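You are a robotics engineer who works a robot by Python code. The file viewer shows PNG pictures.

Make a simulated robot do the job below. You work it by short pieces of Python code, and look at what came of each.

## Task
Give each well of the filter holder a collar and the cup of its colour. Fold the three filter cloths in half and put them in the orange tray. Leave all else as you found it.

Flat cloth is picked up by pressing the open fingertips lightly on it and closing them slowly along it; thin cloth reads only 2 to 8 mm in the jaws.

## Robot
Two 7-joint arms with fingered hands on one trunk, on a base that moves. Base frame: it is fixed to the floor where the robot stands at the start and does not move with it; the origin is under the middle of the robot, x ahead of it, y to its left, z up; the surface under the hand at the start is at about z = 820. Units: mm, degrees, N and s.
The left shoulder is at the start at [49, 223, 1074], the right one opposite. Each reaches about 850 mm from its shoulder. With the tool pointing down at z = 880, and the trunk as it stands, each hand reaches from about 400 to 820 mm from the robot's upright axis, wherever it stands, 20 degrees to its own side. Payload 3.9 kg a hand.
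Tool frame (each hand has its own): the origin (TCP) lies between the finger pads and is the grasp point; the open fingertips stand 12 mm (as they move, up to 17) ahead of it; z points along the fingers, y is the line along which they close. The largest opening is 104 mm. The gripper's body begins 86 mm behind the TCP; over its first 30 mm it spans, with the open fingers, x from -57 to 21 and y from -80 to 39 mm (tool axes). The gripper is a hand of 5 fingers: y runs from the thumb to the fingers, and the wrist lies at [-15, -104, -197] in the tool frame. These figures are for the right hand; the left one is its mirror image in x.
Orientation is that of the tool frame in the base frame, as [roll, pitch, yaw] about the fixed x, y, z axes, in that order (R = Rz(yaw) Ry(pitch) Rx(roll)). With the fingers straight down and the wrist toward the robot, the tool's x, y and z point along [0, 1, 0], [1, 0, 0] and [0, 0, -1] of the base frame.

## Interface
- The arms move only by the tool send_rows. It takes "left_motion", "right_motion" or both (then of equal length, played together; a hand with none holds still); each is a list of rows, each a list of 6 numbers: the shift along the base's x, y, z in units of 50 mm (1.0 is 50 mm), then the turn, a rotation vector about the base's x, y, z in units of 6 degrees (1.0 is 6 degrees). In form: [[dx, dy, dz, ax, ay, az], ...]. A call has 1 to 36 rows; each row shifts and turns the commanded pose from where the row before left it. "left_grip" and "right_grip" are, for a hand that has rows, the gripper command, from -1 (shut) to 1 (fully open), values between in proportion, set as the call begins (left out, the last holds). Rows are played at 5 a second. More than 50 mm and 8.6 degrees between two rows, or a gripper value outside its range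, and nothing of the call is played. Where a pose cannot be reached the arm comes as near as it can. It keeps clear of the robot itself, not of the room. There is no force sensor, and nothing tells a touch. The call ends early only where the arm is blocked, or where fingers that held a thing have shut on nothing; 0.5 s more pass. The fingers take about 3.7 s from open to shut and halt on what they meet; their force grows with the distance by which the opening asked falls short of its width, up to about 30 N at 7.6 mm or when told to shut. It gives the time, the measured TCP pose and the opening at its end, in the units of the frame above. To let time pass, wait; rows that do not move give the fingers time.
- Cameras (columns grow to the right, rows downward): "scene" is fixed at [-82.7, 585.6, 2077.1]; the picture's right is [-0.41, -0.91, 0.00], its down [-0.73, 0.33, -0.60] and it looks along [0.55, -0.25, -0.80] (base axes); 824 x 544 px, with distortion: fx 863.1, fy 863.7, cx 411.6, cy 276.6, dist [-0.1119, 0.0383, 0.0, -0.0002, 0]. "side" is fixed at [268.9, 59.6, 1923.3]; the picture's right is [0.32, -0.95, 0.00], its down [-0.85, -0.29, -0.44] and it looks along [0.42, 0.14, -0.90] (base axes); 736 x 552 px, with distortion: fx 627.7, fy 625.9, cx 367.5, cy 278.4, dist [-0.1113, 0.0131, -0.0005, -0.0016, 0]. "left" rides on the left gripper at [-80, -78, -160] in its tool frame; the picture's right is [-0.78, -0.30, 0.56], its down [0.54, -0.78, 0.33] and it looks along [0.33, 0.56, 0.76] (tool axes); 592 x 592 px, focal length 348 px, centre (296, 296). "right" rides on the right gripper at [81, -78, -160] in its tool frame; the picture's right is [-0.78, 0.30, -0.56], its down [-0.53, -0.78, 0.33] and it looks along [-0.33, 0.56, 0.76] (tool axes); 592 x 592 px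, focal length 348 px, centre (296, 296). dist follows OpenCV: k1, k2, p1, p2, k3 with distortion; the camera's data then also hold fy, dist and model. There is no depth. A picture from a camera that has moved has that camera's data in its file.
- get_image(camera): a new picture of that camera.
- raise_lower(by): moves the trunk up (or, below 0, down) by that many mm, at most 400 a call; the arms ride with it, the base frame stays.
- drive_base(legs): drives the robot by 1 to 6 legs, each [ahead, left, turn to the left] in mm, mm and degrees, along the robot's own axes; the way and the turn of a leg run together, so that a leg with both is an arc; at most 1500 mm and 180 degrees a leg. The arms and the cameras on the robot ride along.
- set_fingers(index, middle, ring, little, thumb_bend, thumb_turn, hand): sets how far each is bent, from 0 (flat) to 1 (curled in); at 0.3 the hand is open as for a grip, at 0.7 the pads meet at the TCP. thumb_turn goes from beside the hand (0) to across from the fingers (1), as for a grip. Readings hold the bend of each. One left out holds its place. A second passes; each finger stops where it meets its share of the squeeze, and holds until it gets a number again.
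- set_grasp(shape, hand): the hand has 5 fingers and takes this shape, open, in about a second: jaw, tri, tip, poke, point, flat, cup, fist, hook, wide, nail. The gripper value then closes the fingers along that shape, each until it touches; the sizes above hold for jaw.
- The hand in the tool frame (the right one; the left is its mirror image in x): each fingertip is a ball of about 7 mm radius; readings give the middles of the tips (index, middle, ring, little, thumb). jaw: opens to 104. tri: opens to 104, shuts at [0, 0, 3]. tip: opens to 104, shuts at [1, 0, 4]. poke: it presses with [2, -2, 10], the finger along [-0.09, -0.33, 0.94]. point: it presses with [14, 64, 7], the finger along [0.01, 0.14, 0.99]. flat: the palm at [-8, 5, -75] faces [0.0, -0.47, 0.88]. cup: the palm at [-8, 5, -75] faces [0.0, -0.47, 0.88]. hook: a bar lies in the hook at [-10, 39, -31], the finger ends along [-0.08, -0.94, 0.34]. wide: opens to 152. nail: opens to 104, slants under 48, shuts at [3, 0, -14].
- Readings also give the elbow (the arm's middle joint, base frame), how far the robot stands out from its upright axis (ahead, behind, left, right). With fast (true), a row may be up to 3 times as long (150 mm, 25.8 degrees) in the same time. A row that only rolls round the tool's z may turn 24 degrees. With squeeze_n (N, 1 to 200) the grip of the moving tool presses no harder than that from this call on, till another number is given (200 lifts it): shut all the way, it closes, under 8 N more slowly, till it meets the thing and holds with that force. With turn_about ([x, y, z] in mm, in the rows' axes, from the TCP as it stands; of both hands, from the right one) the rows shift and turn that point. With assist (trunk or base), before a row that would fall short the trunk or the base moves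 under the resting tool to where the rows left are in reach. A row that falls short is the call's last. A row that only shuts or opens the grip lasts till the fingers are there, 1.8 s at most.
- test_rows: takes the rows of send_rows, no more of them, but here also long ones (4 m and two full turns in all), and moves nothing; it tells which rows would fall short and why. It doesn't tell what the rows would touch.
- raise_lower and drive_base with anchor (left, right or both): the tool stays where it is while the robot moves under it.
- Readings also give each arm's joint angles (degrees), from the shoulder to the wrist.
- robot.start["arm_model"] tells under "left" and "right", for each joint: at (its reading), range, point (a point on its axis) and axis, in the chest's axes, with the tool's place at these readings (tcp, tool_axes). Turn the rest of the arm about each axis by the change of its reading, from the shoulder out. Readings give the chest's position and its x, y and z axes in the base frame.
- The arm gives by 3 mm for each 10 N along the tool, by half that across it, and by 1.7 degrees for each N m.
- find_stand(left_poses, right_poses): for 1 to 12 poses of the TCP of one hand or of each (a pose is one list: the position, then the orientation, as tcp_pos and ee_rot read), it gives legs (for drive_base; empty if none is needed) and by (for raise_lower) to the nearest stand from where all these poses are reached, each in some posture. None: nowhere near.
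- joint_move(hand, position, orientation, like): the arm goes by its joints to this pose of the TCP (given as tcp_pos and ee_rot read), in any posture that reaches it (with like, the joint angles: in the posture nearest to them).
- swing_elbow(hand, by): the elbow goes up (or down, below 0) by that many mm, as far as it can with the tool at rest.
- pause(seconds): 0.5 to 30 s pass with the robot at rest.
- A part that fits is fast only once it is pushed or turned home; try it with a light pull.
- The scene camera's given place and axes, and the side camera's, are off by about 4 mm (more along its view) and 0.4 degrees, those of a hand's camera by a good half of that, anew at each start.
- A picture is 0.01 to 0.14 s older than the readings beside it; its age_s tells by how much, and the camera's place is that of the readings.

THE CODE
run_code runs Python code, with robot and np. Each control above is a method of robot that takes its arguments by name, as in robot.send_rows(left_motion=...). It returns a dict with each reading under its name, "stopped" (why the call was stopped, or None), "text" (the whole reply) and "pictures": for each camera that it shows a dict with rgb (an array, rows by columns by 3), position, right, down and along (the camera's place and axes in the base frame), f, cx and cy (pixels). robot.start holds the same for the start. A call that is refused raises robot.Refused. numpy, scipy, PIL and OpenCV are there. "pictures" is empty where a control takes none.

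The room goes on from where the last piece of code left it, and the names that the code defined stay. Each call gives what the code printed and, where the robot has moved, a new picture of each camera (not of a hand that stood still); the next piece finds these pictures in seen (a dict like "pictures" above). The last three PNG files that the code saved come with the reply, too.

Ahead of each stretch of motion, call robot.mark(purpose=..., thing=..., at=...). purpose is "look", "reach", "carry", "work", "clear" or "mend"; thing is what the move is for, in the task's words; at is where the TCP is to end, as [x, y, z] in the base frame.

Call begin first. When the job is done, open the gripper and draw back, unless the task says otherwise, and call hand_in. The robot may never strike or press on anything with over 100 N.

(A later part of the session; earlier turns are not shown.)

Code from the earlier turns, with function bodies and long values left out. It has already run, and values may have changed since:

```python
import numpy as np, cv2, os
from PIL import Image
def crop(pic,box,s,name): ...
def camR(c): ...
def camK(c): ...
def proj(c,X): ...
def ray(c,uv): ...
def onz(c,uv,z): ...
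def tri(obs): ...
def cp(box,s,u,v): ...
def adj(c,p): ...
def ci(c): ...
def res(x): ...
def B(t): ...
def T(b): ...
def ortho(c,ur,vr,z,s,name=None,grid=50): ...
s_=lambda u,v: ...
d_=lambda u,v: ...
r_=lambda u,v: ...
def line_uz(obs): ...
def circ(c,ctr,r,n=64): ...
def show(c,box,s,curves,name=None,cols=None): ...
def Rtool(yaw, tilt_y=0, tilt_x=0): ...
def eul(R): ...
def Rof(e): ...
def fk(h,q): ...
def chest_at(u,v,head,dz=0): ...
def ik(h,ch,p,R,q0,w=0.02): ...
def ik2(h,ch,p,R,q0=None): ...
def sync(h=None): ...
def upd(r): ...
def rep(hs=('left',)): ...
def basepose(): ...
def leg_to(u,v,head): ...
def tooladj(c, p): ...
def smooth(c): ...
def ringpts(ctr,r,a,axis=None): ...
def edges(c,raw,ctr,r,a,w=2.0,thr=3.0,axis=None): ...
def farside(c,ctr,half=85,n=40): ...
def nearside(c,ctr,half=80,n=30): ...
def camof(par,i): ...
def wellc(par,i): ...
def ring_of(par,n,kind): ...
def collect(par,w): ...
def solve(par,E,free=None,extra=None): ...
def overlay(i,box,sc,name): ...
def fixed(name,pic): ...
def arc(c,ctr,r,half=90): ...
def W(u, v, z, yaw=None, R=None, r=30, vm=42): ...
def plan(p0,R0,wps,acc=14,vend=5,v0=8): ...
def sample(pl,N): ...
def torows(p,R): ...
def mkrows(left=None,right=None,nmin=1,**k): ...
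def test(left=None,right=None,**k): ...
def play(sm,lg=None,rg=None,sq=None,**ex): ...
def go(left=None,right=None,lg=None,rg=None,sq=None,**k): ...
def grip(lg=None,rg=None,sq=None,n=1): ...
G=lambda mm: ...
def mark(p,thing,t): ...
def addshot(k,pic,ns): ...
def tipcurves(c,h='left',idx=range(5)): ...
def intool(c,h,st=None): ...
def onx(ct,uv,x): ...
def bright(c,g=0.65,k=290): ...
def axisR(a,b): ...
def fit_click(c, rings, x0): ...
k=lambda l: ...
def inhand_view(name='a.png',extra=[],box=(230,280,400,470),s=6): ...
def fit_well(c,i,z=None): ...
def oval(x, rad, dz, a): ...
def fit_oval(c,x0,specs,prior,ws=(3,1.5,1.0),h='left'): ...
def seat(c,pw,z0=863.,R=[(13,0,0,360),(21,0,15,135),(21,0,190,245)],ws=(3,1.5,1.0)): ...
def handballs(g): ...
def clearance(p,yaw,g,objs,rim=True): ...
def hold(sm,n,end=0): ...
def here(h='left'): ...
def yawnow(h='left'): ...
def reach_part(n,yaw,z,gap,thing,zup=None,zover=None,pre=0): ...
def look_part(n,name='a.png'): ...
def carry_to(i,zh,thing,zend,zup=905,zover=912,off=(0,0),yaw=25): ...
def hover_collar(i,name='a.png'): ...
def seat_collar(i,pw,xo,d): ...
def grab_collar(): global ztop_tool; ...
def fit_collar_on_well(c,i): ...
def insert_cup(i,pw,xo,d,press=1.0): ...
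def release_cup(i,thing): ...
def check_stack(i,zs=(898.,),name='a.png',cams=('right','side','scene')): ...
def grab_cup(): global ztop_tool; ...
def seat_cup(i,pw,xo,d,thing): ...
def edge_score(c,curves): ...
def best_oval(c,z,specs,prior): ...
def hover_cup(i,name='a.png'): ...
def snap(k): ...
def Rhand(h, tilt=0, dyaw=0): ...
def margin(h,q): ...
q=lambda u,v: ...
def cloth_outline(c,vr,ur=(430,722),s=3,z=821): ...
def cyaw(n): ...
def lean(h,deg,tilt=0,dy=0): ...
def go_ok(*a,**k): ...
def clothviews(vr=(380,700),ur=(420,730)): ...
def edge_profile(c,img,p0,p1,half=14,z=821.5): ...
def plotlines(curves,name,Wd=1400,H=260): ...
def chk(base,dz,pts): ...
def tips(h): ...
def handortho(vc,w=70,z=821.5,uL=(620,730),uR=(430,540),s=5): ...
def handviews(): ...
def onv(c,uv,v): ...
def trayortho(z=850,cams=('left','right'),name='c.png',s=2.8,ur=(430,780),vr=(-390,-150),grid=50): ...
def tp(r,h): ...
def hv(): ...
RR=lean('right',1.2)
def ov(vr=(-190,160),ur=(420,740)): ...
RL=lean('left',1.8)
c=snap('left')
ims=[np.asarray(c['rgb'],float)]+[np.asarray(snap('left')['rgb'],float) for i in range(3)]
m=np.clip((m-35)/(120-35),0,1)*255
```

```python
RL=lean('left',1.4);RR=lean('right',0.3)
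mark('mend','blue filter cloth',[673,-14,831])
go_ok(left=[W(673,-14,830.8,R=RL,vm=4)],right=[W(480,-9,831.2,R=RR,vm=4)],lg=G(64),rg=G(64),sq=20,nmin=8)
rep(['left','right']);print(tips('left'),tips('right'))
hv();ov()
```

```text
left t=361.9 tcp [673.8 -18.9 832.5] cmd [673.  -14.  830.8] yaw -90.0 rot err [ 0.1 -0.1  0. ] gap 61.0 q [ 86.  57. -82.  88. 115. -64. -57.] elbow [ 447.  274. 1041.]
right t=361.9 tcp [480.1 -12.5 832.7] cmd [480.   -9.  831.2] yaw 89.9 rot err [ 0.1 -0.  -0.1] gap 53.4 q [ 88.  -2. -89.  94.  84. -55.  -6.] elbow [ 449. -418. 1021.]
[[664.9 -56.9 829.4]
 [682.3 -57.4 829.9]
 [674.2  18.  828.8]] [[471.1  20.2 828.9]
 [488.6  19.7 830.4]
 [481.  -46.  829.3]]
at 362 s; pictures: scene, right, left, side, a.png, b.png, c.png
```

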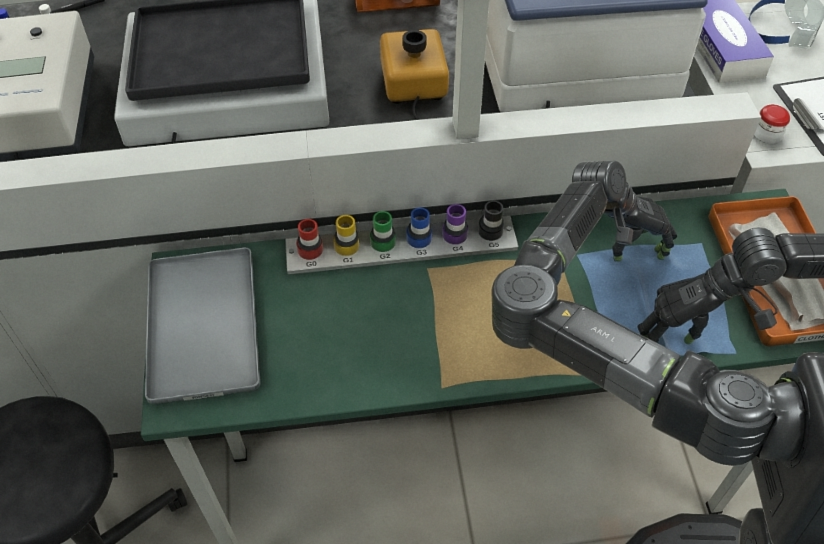

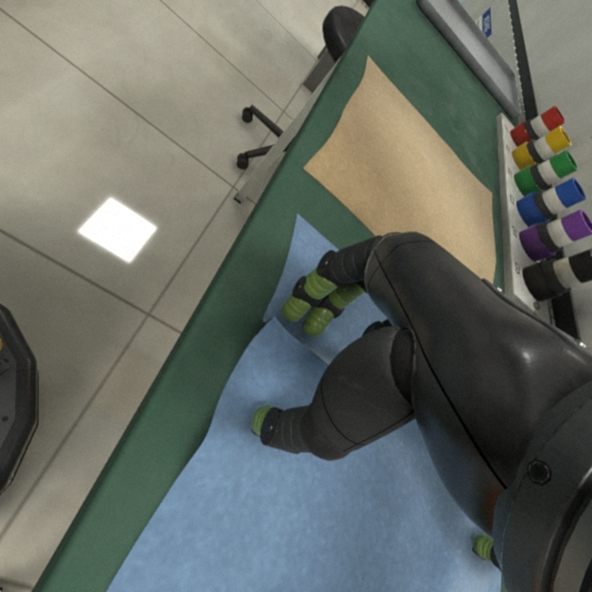

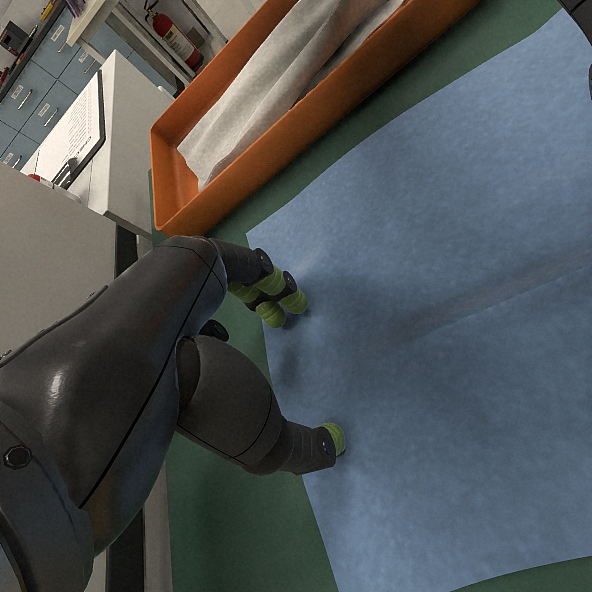

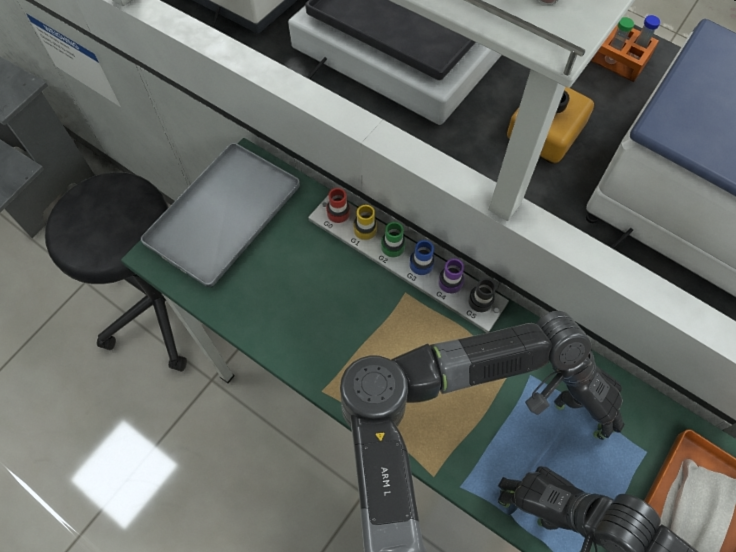

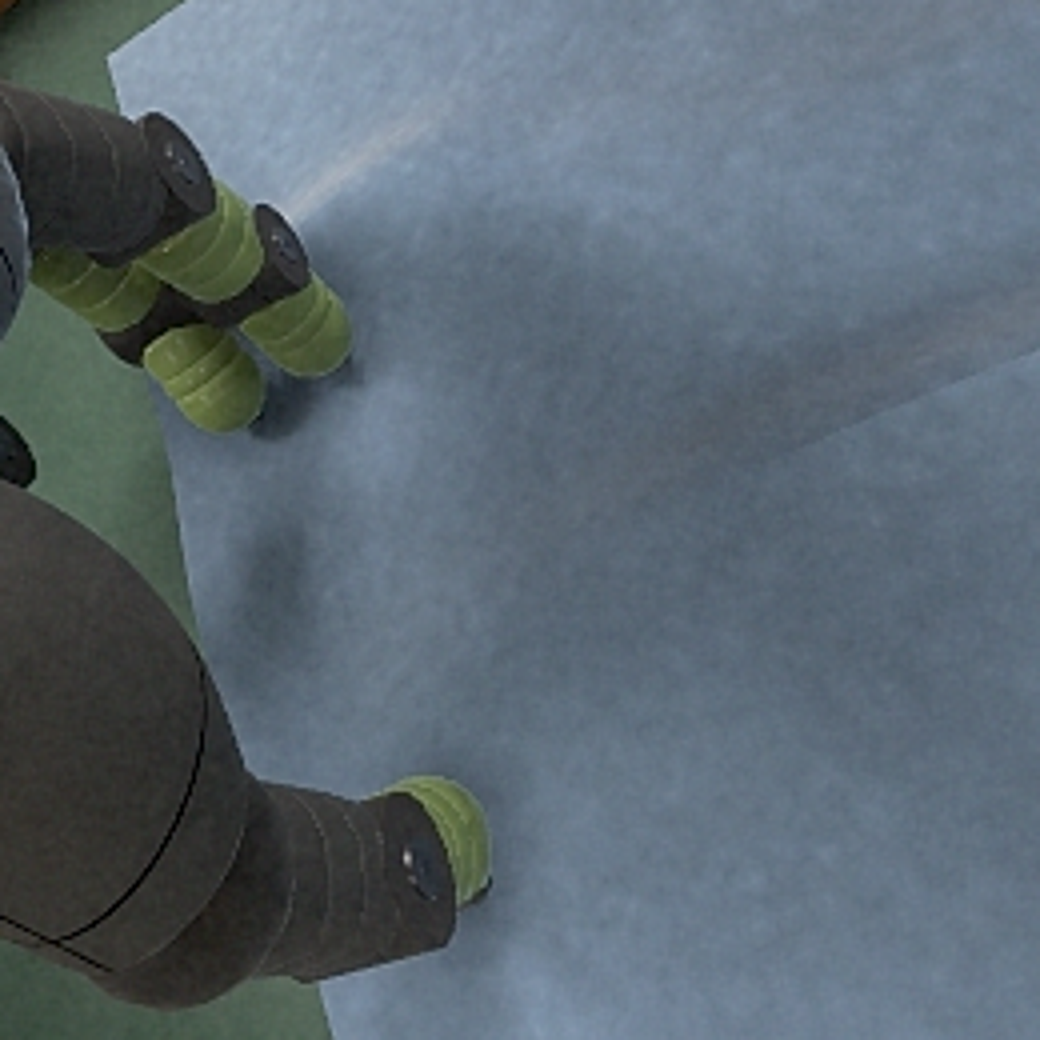

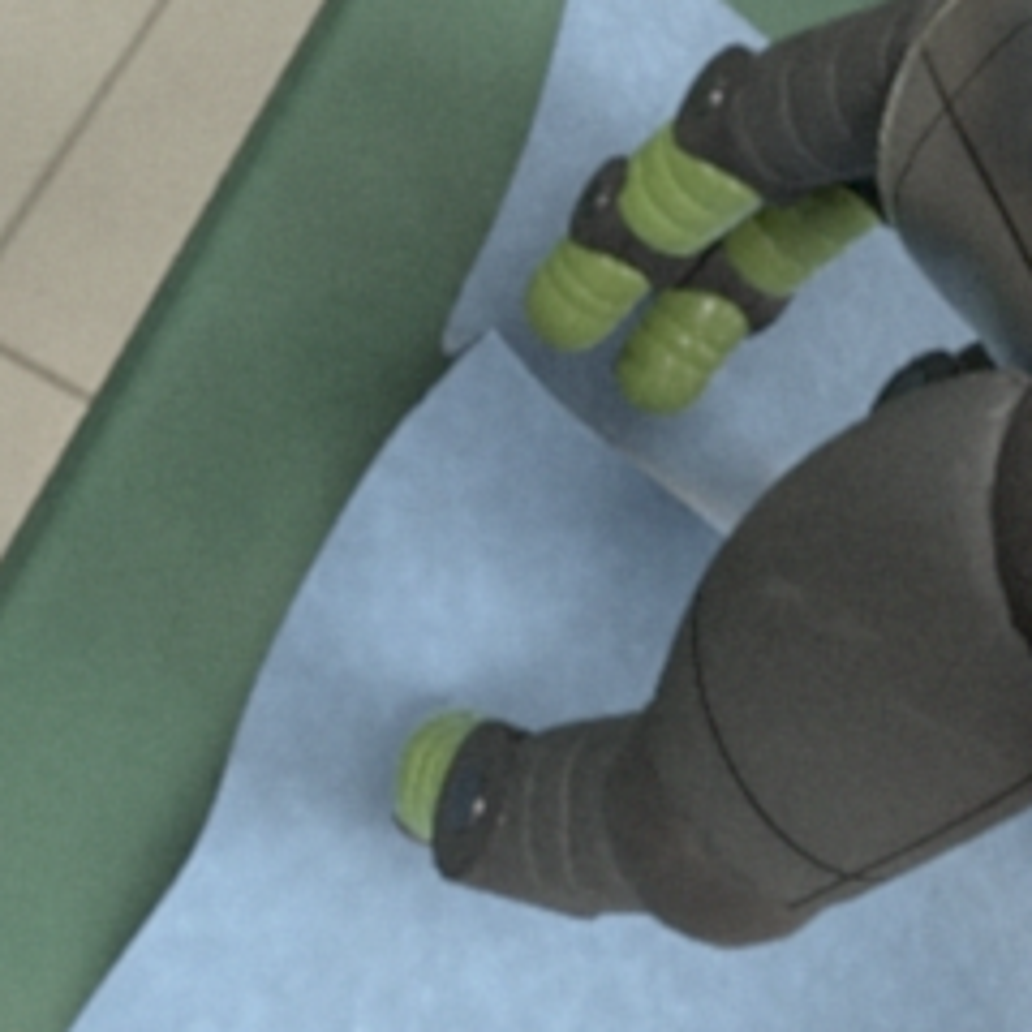

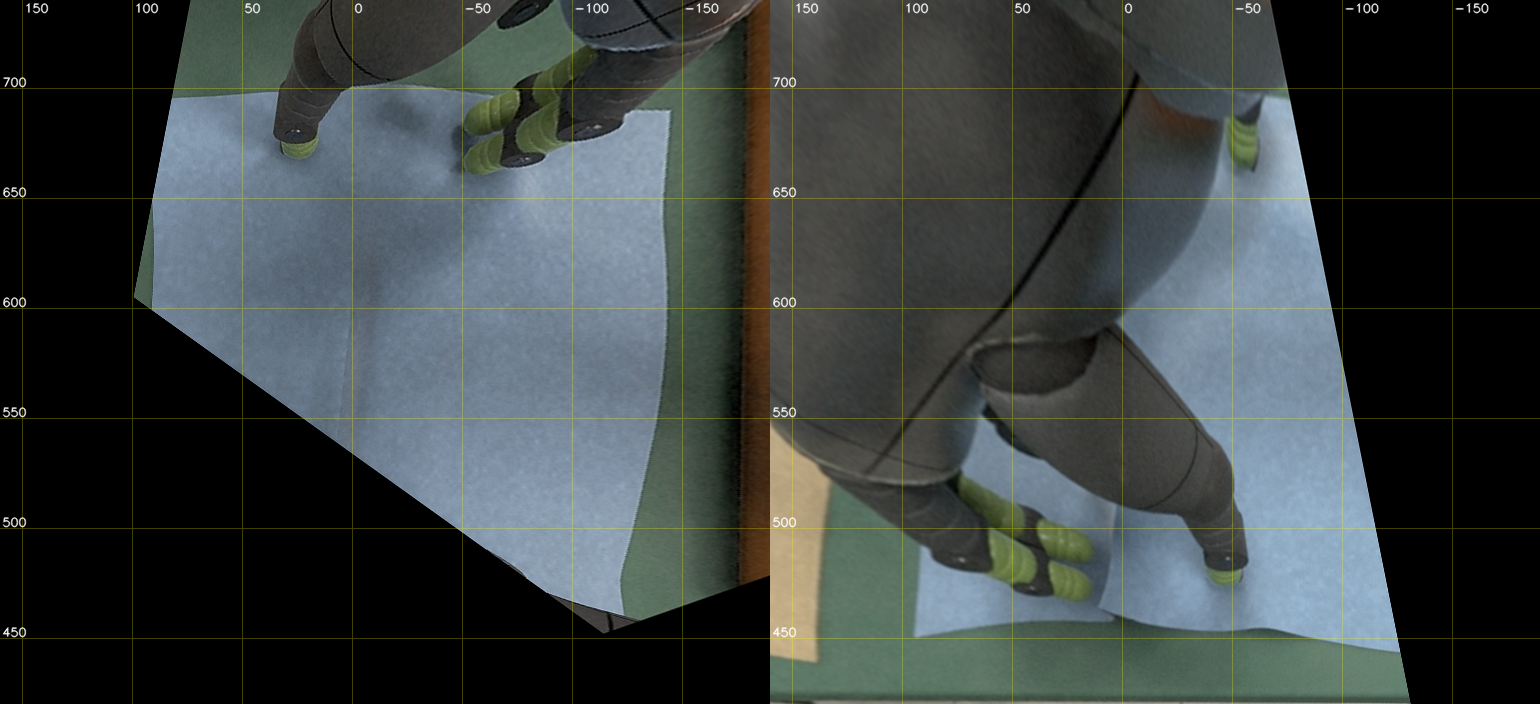

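```python
RL=lean('left',2.0);RR=lean('right',1.3)
mark('reach','blue filter cloth',[673,-44,831])
go_ok(left=[W(673,-18,841,R=RL,r=4,vm=12),W(673,-44,841,r=5,vm=14),W(673,-44,831.6,vm=6)],nmin=6)
rep(['left']);print(tips('left'))
go_ok(left=[W(673,-44,831.1)],right=[W(480,-5,831.0,R=RR,vm=2)],lg=G(33),rg=G(31),sq=12,nmin=4)
rep(['left','right']);print(tips('left'),tips('right'))
hv();ov()
```

```text
left t=363.9 tcp [673.  -45.2 832.7] cmd [673.  -44.  831.6] yaw -89.8 rot err [ 0.3 -0.1  0.2] gap 63.2 q [ 86.  54. -82.  88. 113. -63. -53.] elbow [ 456.  262. 1038.]
[[664.7 -83.5 829.6]
 [682.6 -84.5 829.5]
 [672.6  -5.5 828.8]]
STOPPED: stopped in row 4 (right hand): the held thing left the tool; the commanded pose is now the measured one
time: 365.8
left_tcp_pos: [631.0, -240.1, 831.3]
left_ee_rot: [178.2, 0.0, -16.9]
left_finger_gap: 20.4
left_shape: tri
left_bend: [0.65, 0.66, 1.0, 1.0, 0.61, 1.0]
left_fingertips: [[-8.0, 13.1, 4.1], [9.0, 13.3, 3.8], [24.5, -6.3, -64.3], [36.9, -5.5, -68.4], [-0.8, -14.3, 0.9]]
left_joint angles: [85.9, 53.9, -81.7, 88.1, 113.2, -62.7, -53.3]
left_elbow: [513.0, 116.0, 1037.0]
right_tcp_pos: [457.0, -145.4, 833.5]
right_ee_rot: [178.8, 0.1, 162.9]
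right_finger_gap: 31.5
right_shape: tri
right_bend: [0.57, 0.58, 0.95, 0.96, 0.58, 1.0]
right_fingertips: [[9.0, 24.0, 3.9], [-9.0, 23.2, 2.7], [-25.2, -7.7, -55.8], [-36.4, -7.8, -62.0], [-0.7, -24.7, 2.7]]
right_joint angles: [87.4, -2.2, -88.4, 94.2, 83.1, -54.5, -5.5]
right_elbow: [307.0, -529.0, 1019.0]
left joints allow a turn about the tool's z of: [130.0, -200.0]
right joints allow a turn about the tool's z of: [100.0, -70.0]
trunk travel left (down, up): [-198.0, 193.0]
robot x, y, heading: [67.2, -189.7, -27.6]
stands out: [590.0, 420.0, 550.0, 280.0]
chest position: [78.1, -191.3, 1081.5]
chest axes: [[0.8782, -0.4589, -0.135], [0.4628, 0.8864, -0.002], [0.1206, -0.0607, 0.9908]]
stopped in row 4 (right hand): the held thing left the tool; the commanded pose is now the measured one
left t=365.8 tcp [673.6 -45.1 831.3] cmd [673.6 -45.1 831.3] yaw -89.9 rot err [0. 0. 0.] gap 20.4 q [ 86.  54. -82.  88. 113. -63. -53.] elbow [ 457.  261. 1037.]
right t=365.8 tcp [479.5  -5.4 833.5] cmd [479.5  -5.4 833.5] yaw 89.9 rot err [0. 0. 0.] gap 31.5 q [ 87.  -2. -88.  94.  83. -54.  -6.] elbow [ 448. -416. 1019.]
[[665.6 -58.4 827.6]
 [682.7 -58.5 827.9]
 [672.8 -30.9 830. ]] [[470.6  18.7 830.1]
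 [488.6  17.8 831.3]
 [480.2 -30.1 830.3]]
at 367 s; pictures: scene, right, left, side, a.png, b.png, c.png
```

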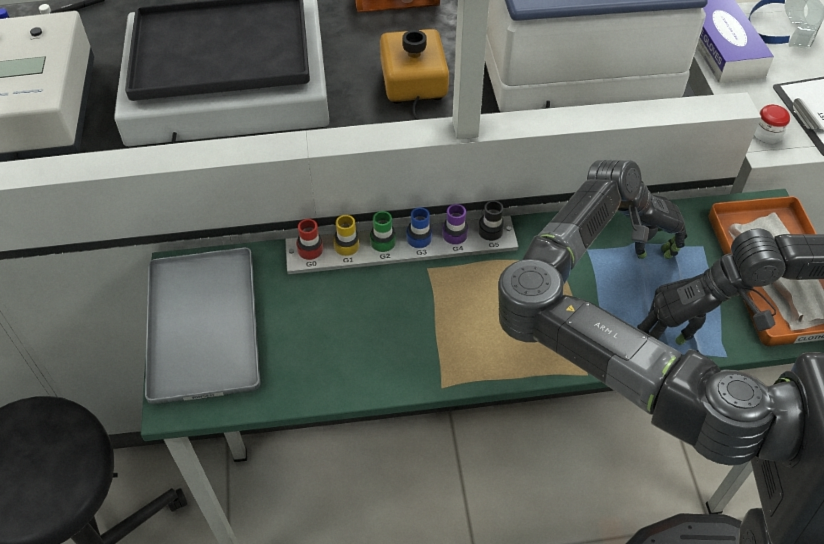

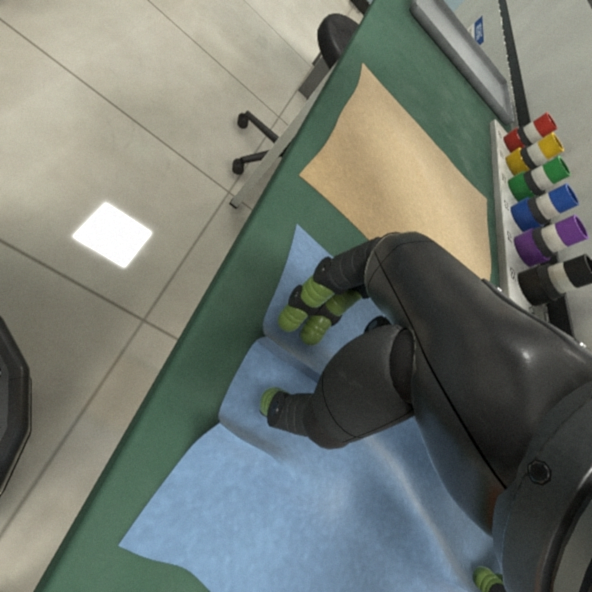

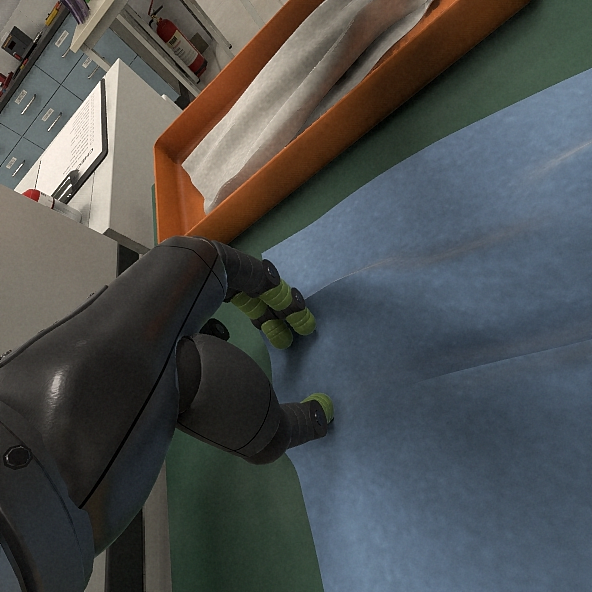

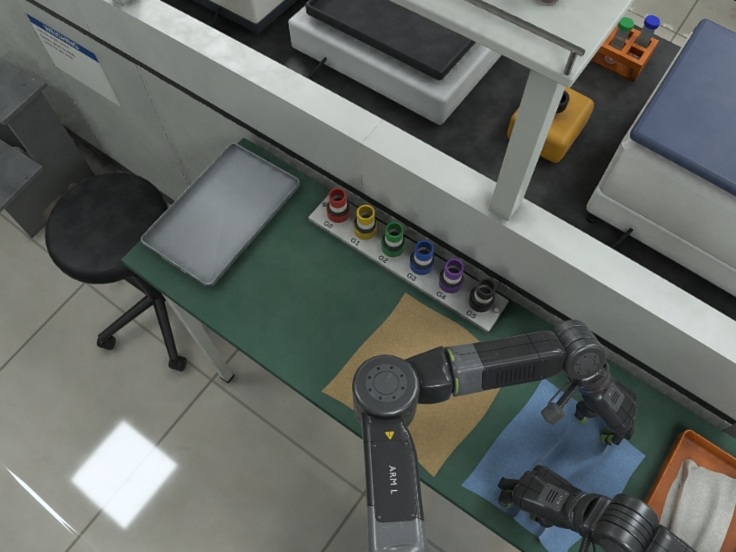

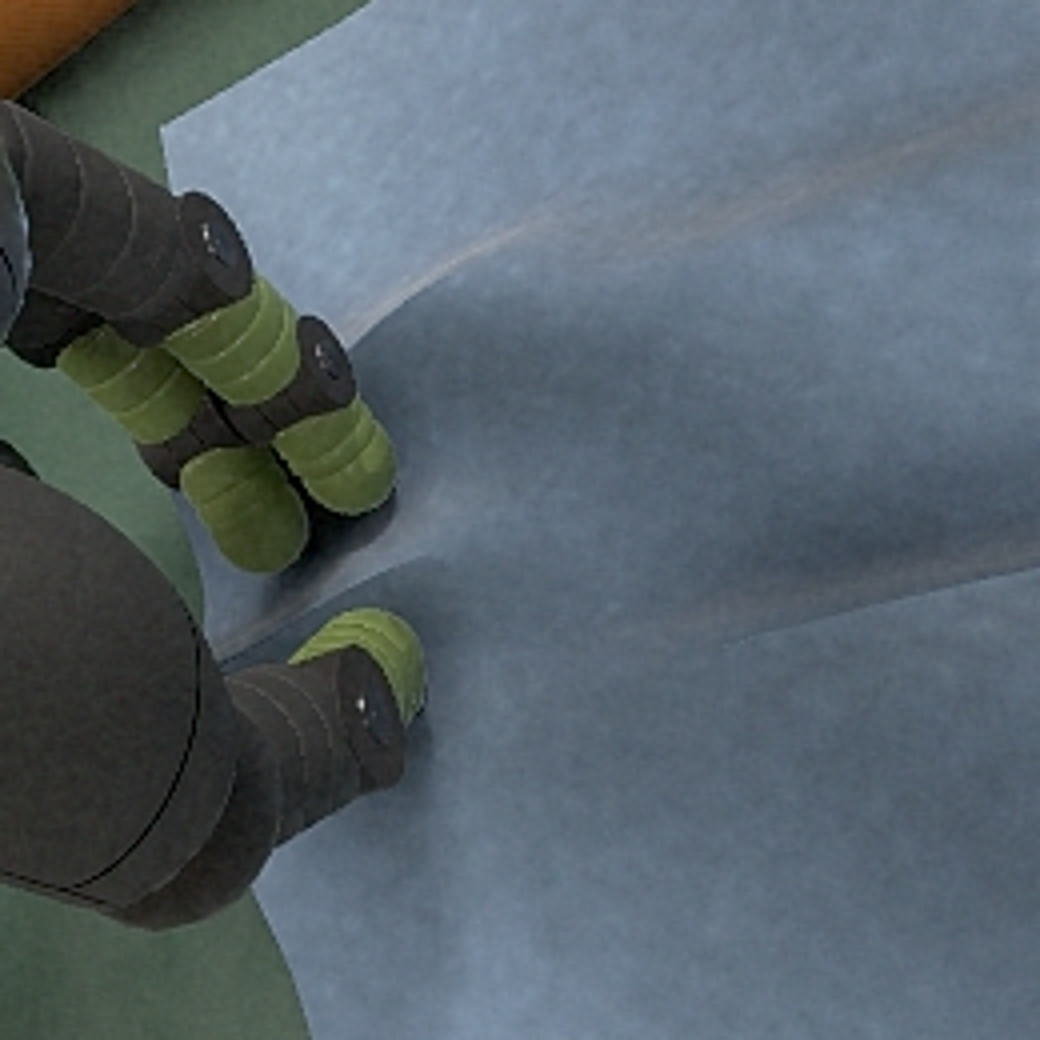

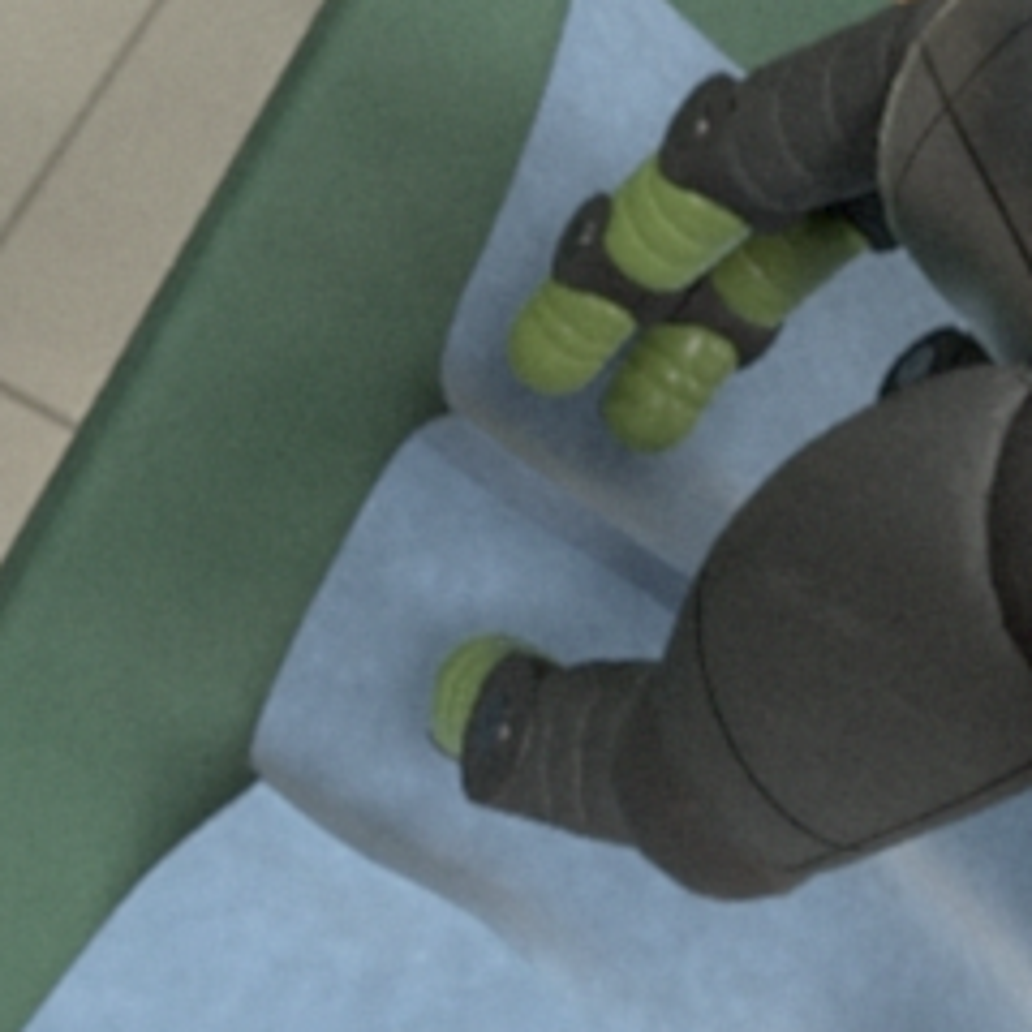

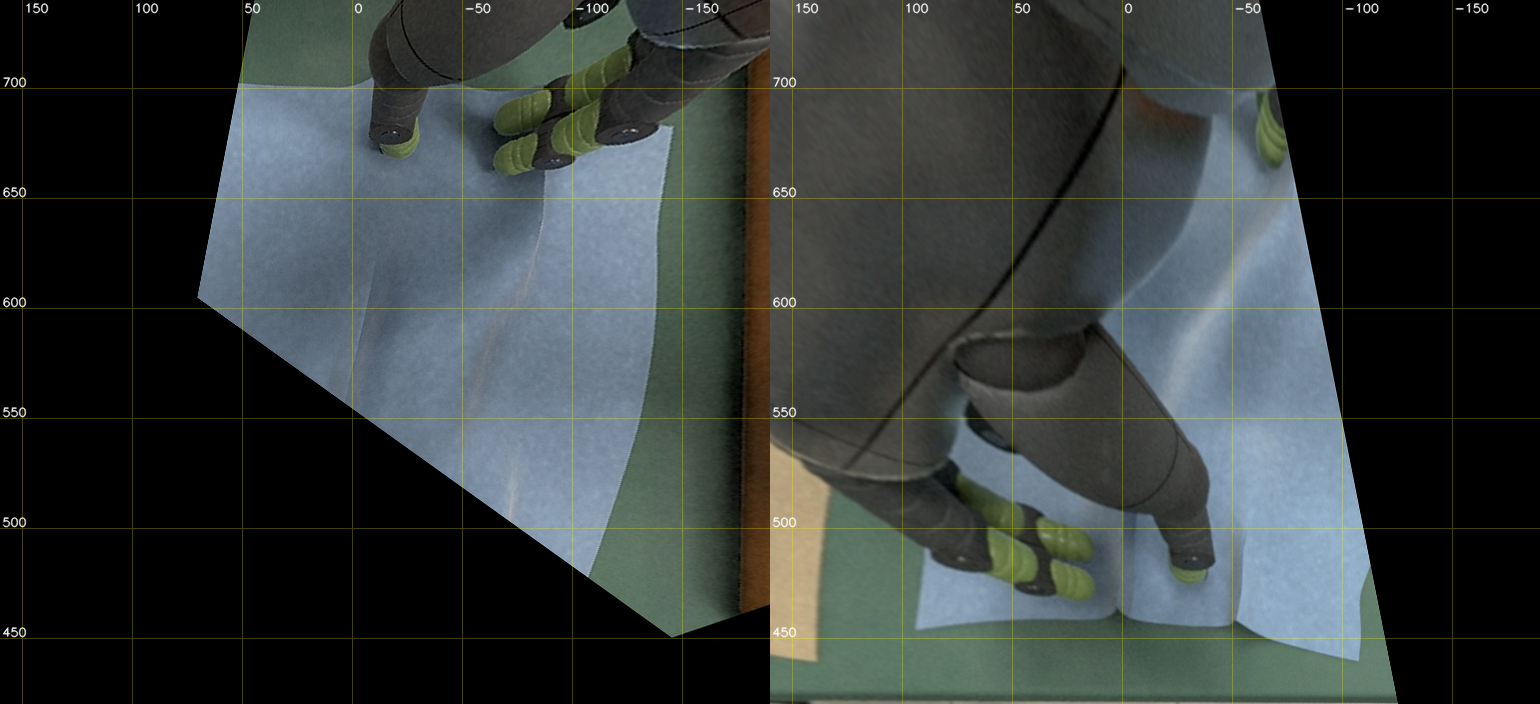

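```python
hv()
ims=[ortho(bright(snap(k),0.8,270),(420,740),(-170,130),821.5,1.7) for k in ('left','right','scene')]
Image.fromarray(np.hstack(ims)).save('c.png')
r=robot.get_image(camera='left');print({k:v for k,v in r.items() if k!='pictures'}.keys())
```

```text
dict_keys(['stopped', 'text', 'taken'])
at 367 s; pictures: a.png, b.png, c.png
```

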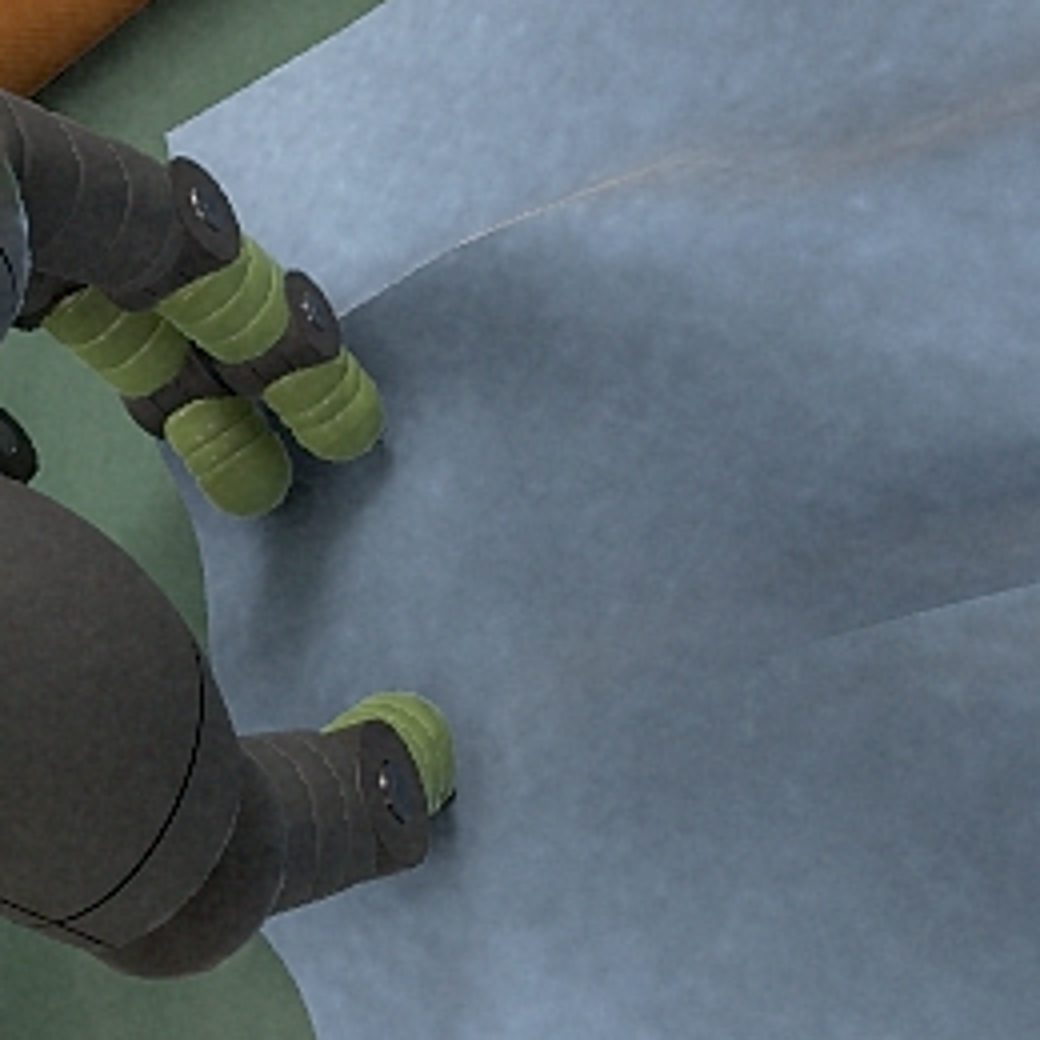

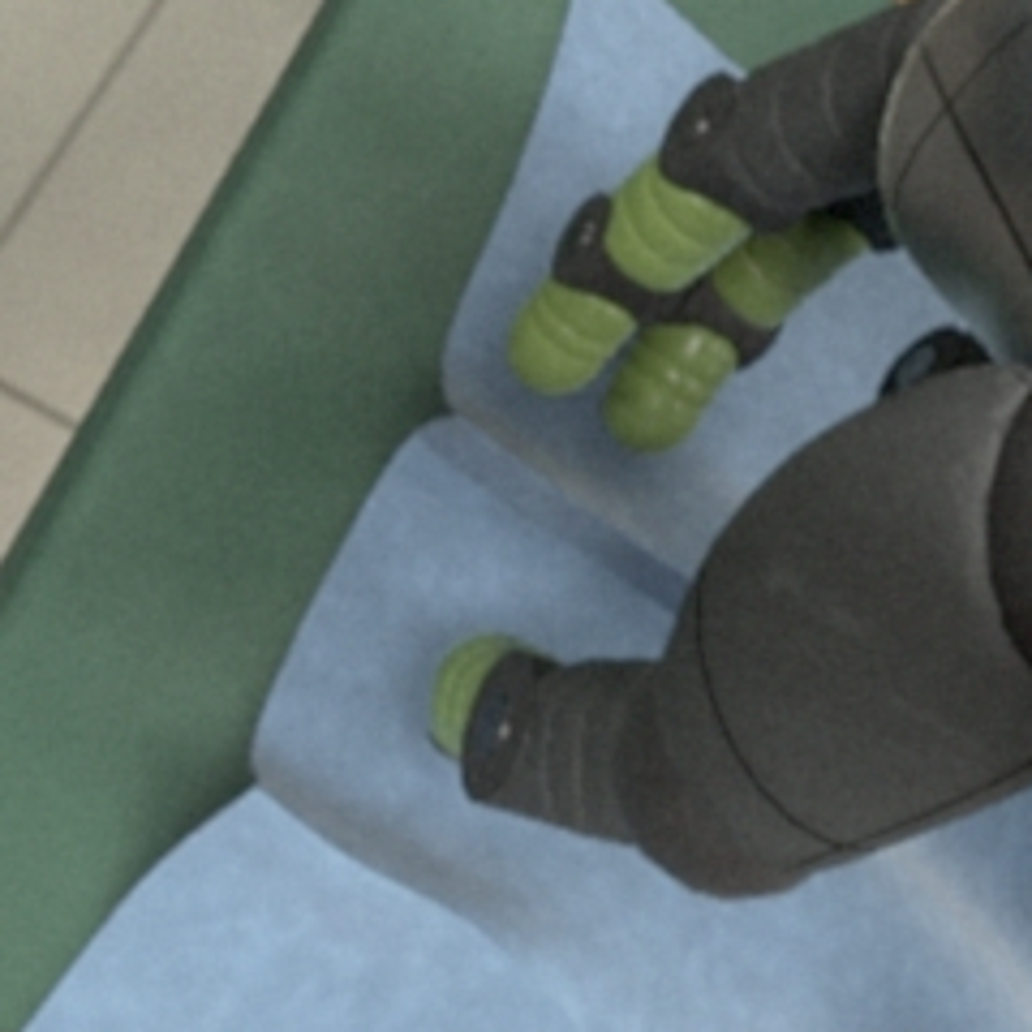

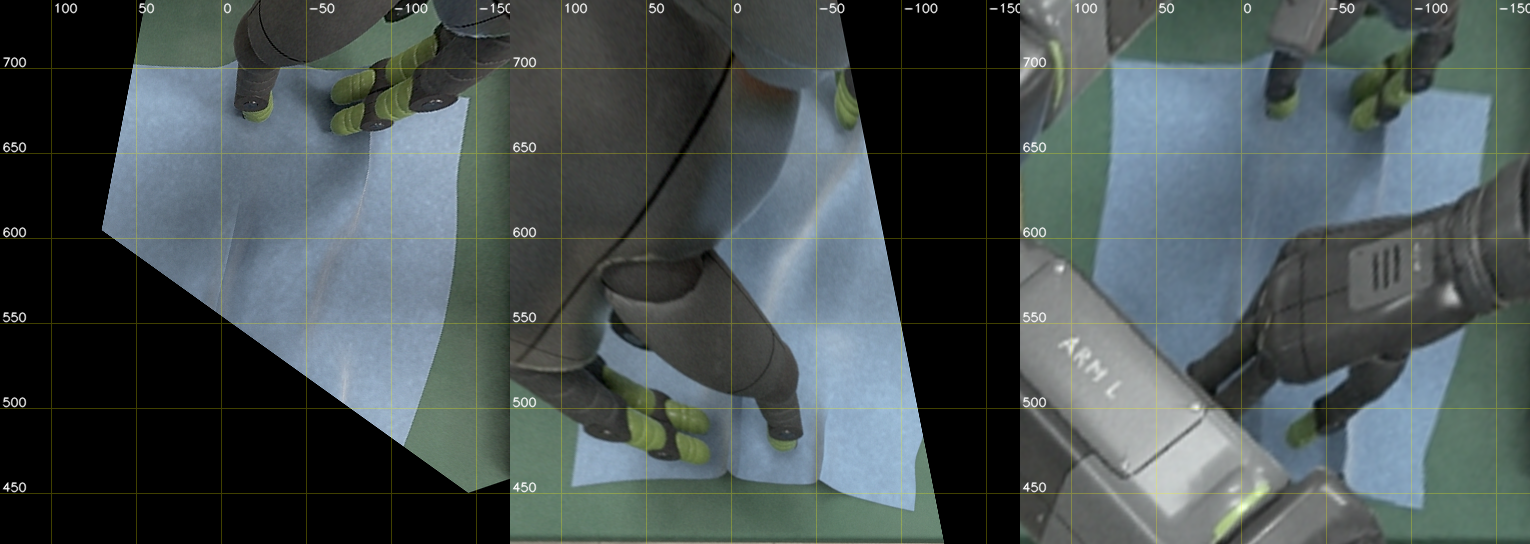

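```python
RL=lean('left',1.8);RR=lean('right',1.2)
mark('reach','blue filter cloth',[673,-44,831])
go_ok(left=[W(673.3,-44.5,830.6,R=RL,vm=4)],right=[W(479.6,-4,831.8,R=RR,vm=4)],nmin=2)
go_ok(left=[W(673.3,-44.5,831.2,vm=4)],right=[W(479.6,-4,832.3,vm=4)],lg=-1,rg=-1,sq=12,nmin=7)
upd(robot.pause(seconds=0.5))
rep(['left','right']);print(tips('left'),tips('right'))
hv();ov()
```

```text
left t=371.2 tcp [673.3 -44.5 831. ] cmd [673.3 -44.5 831.2] yaw -89.9 rot err [ 0.1 -0.   0.1] gap 0.0 q [ 86.  54. -82.  88. 113. -63. -53.] elbow [ 456.  262. 1037.]
right t=371.2 tcp [480.5  -5.4 831.8] cmd [479.6  -4.  832.3] yaw 89.9 rot err [-0.1 -0.1 -0.1] gap 0.0 q [ 87.  -2. -88.  94.  83. -55.  -6.] elbow [ 449. -415. 1018.]
[[666.2 -42.  829.1]
 [681.5 -40.  829.8]
 [673.3 -32.9 829.3]] [[472.7  -8.5 829.8]
 [490.6 -10.7 830.9]
 [480.8 -16.9 829. ]]
at 371 s; pictures: scene, right, left, side, a.png, b.png, c.png
```

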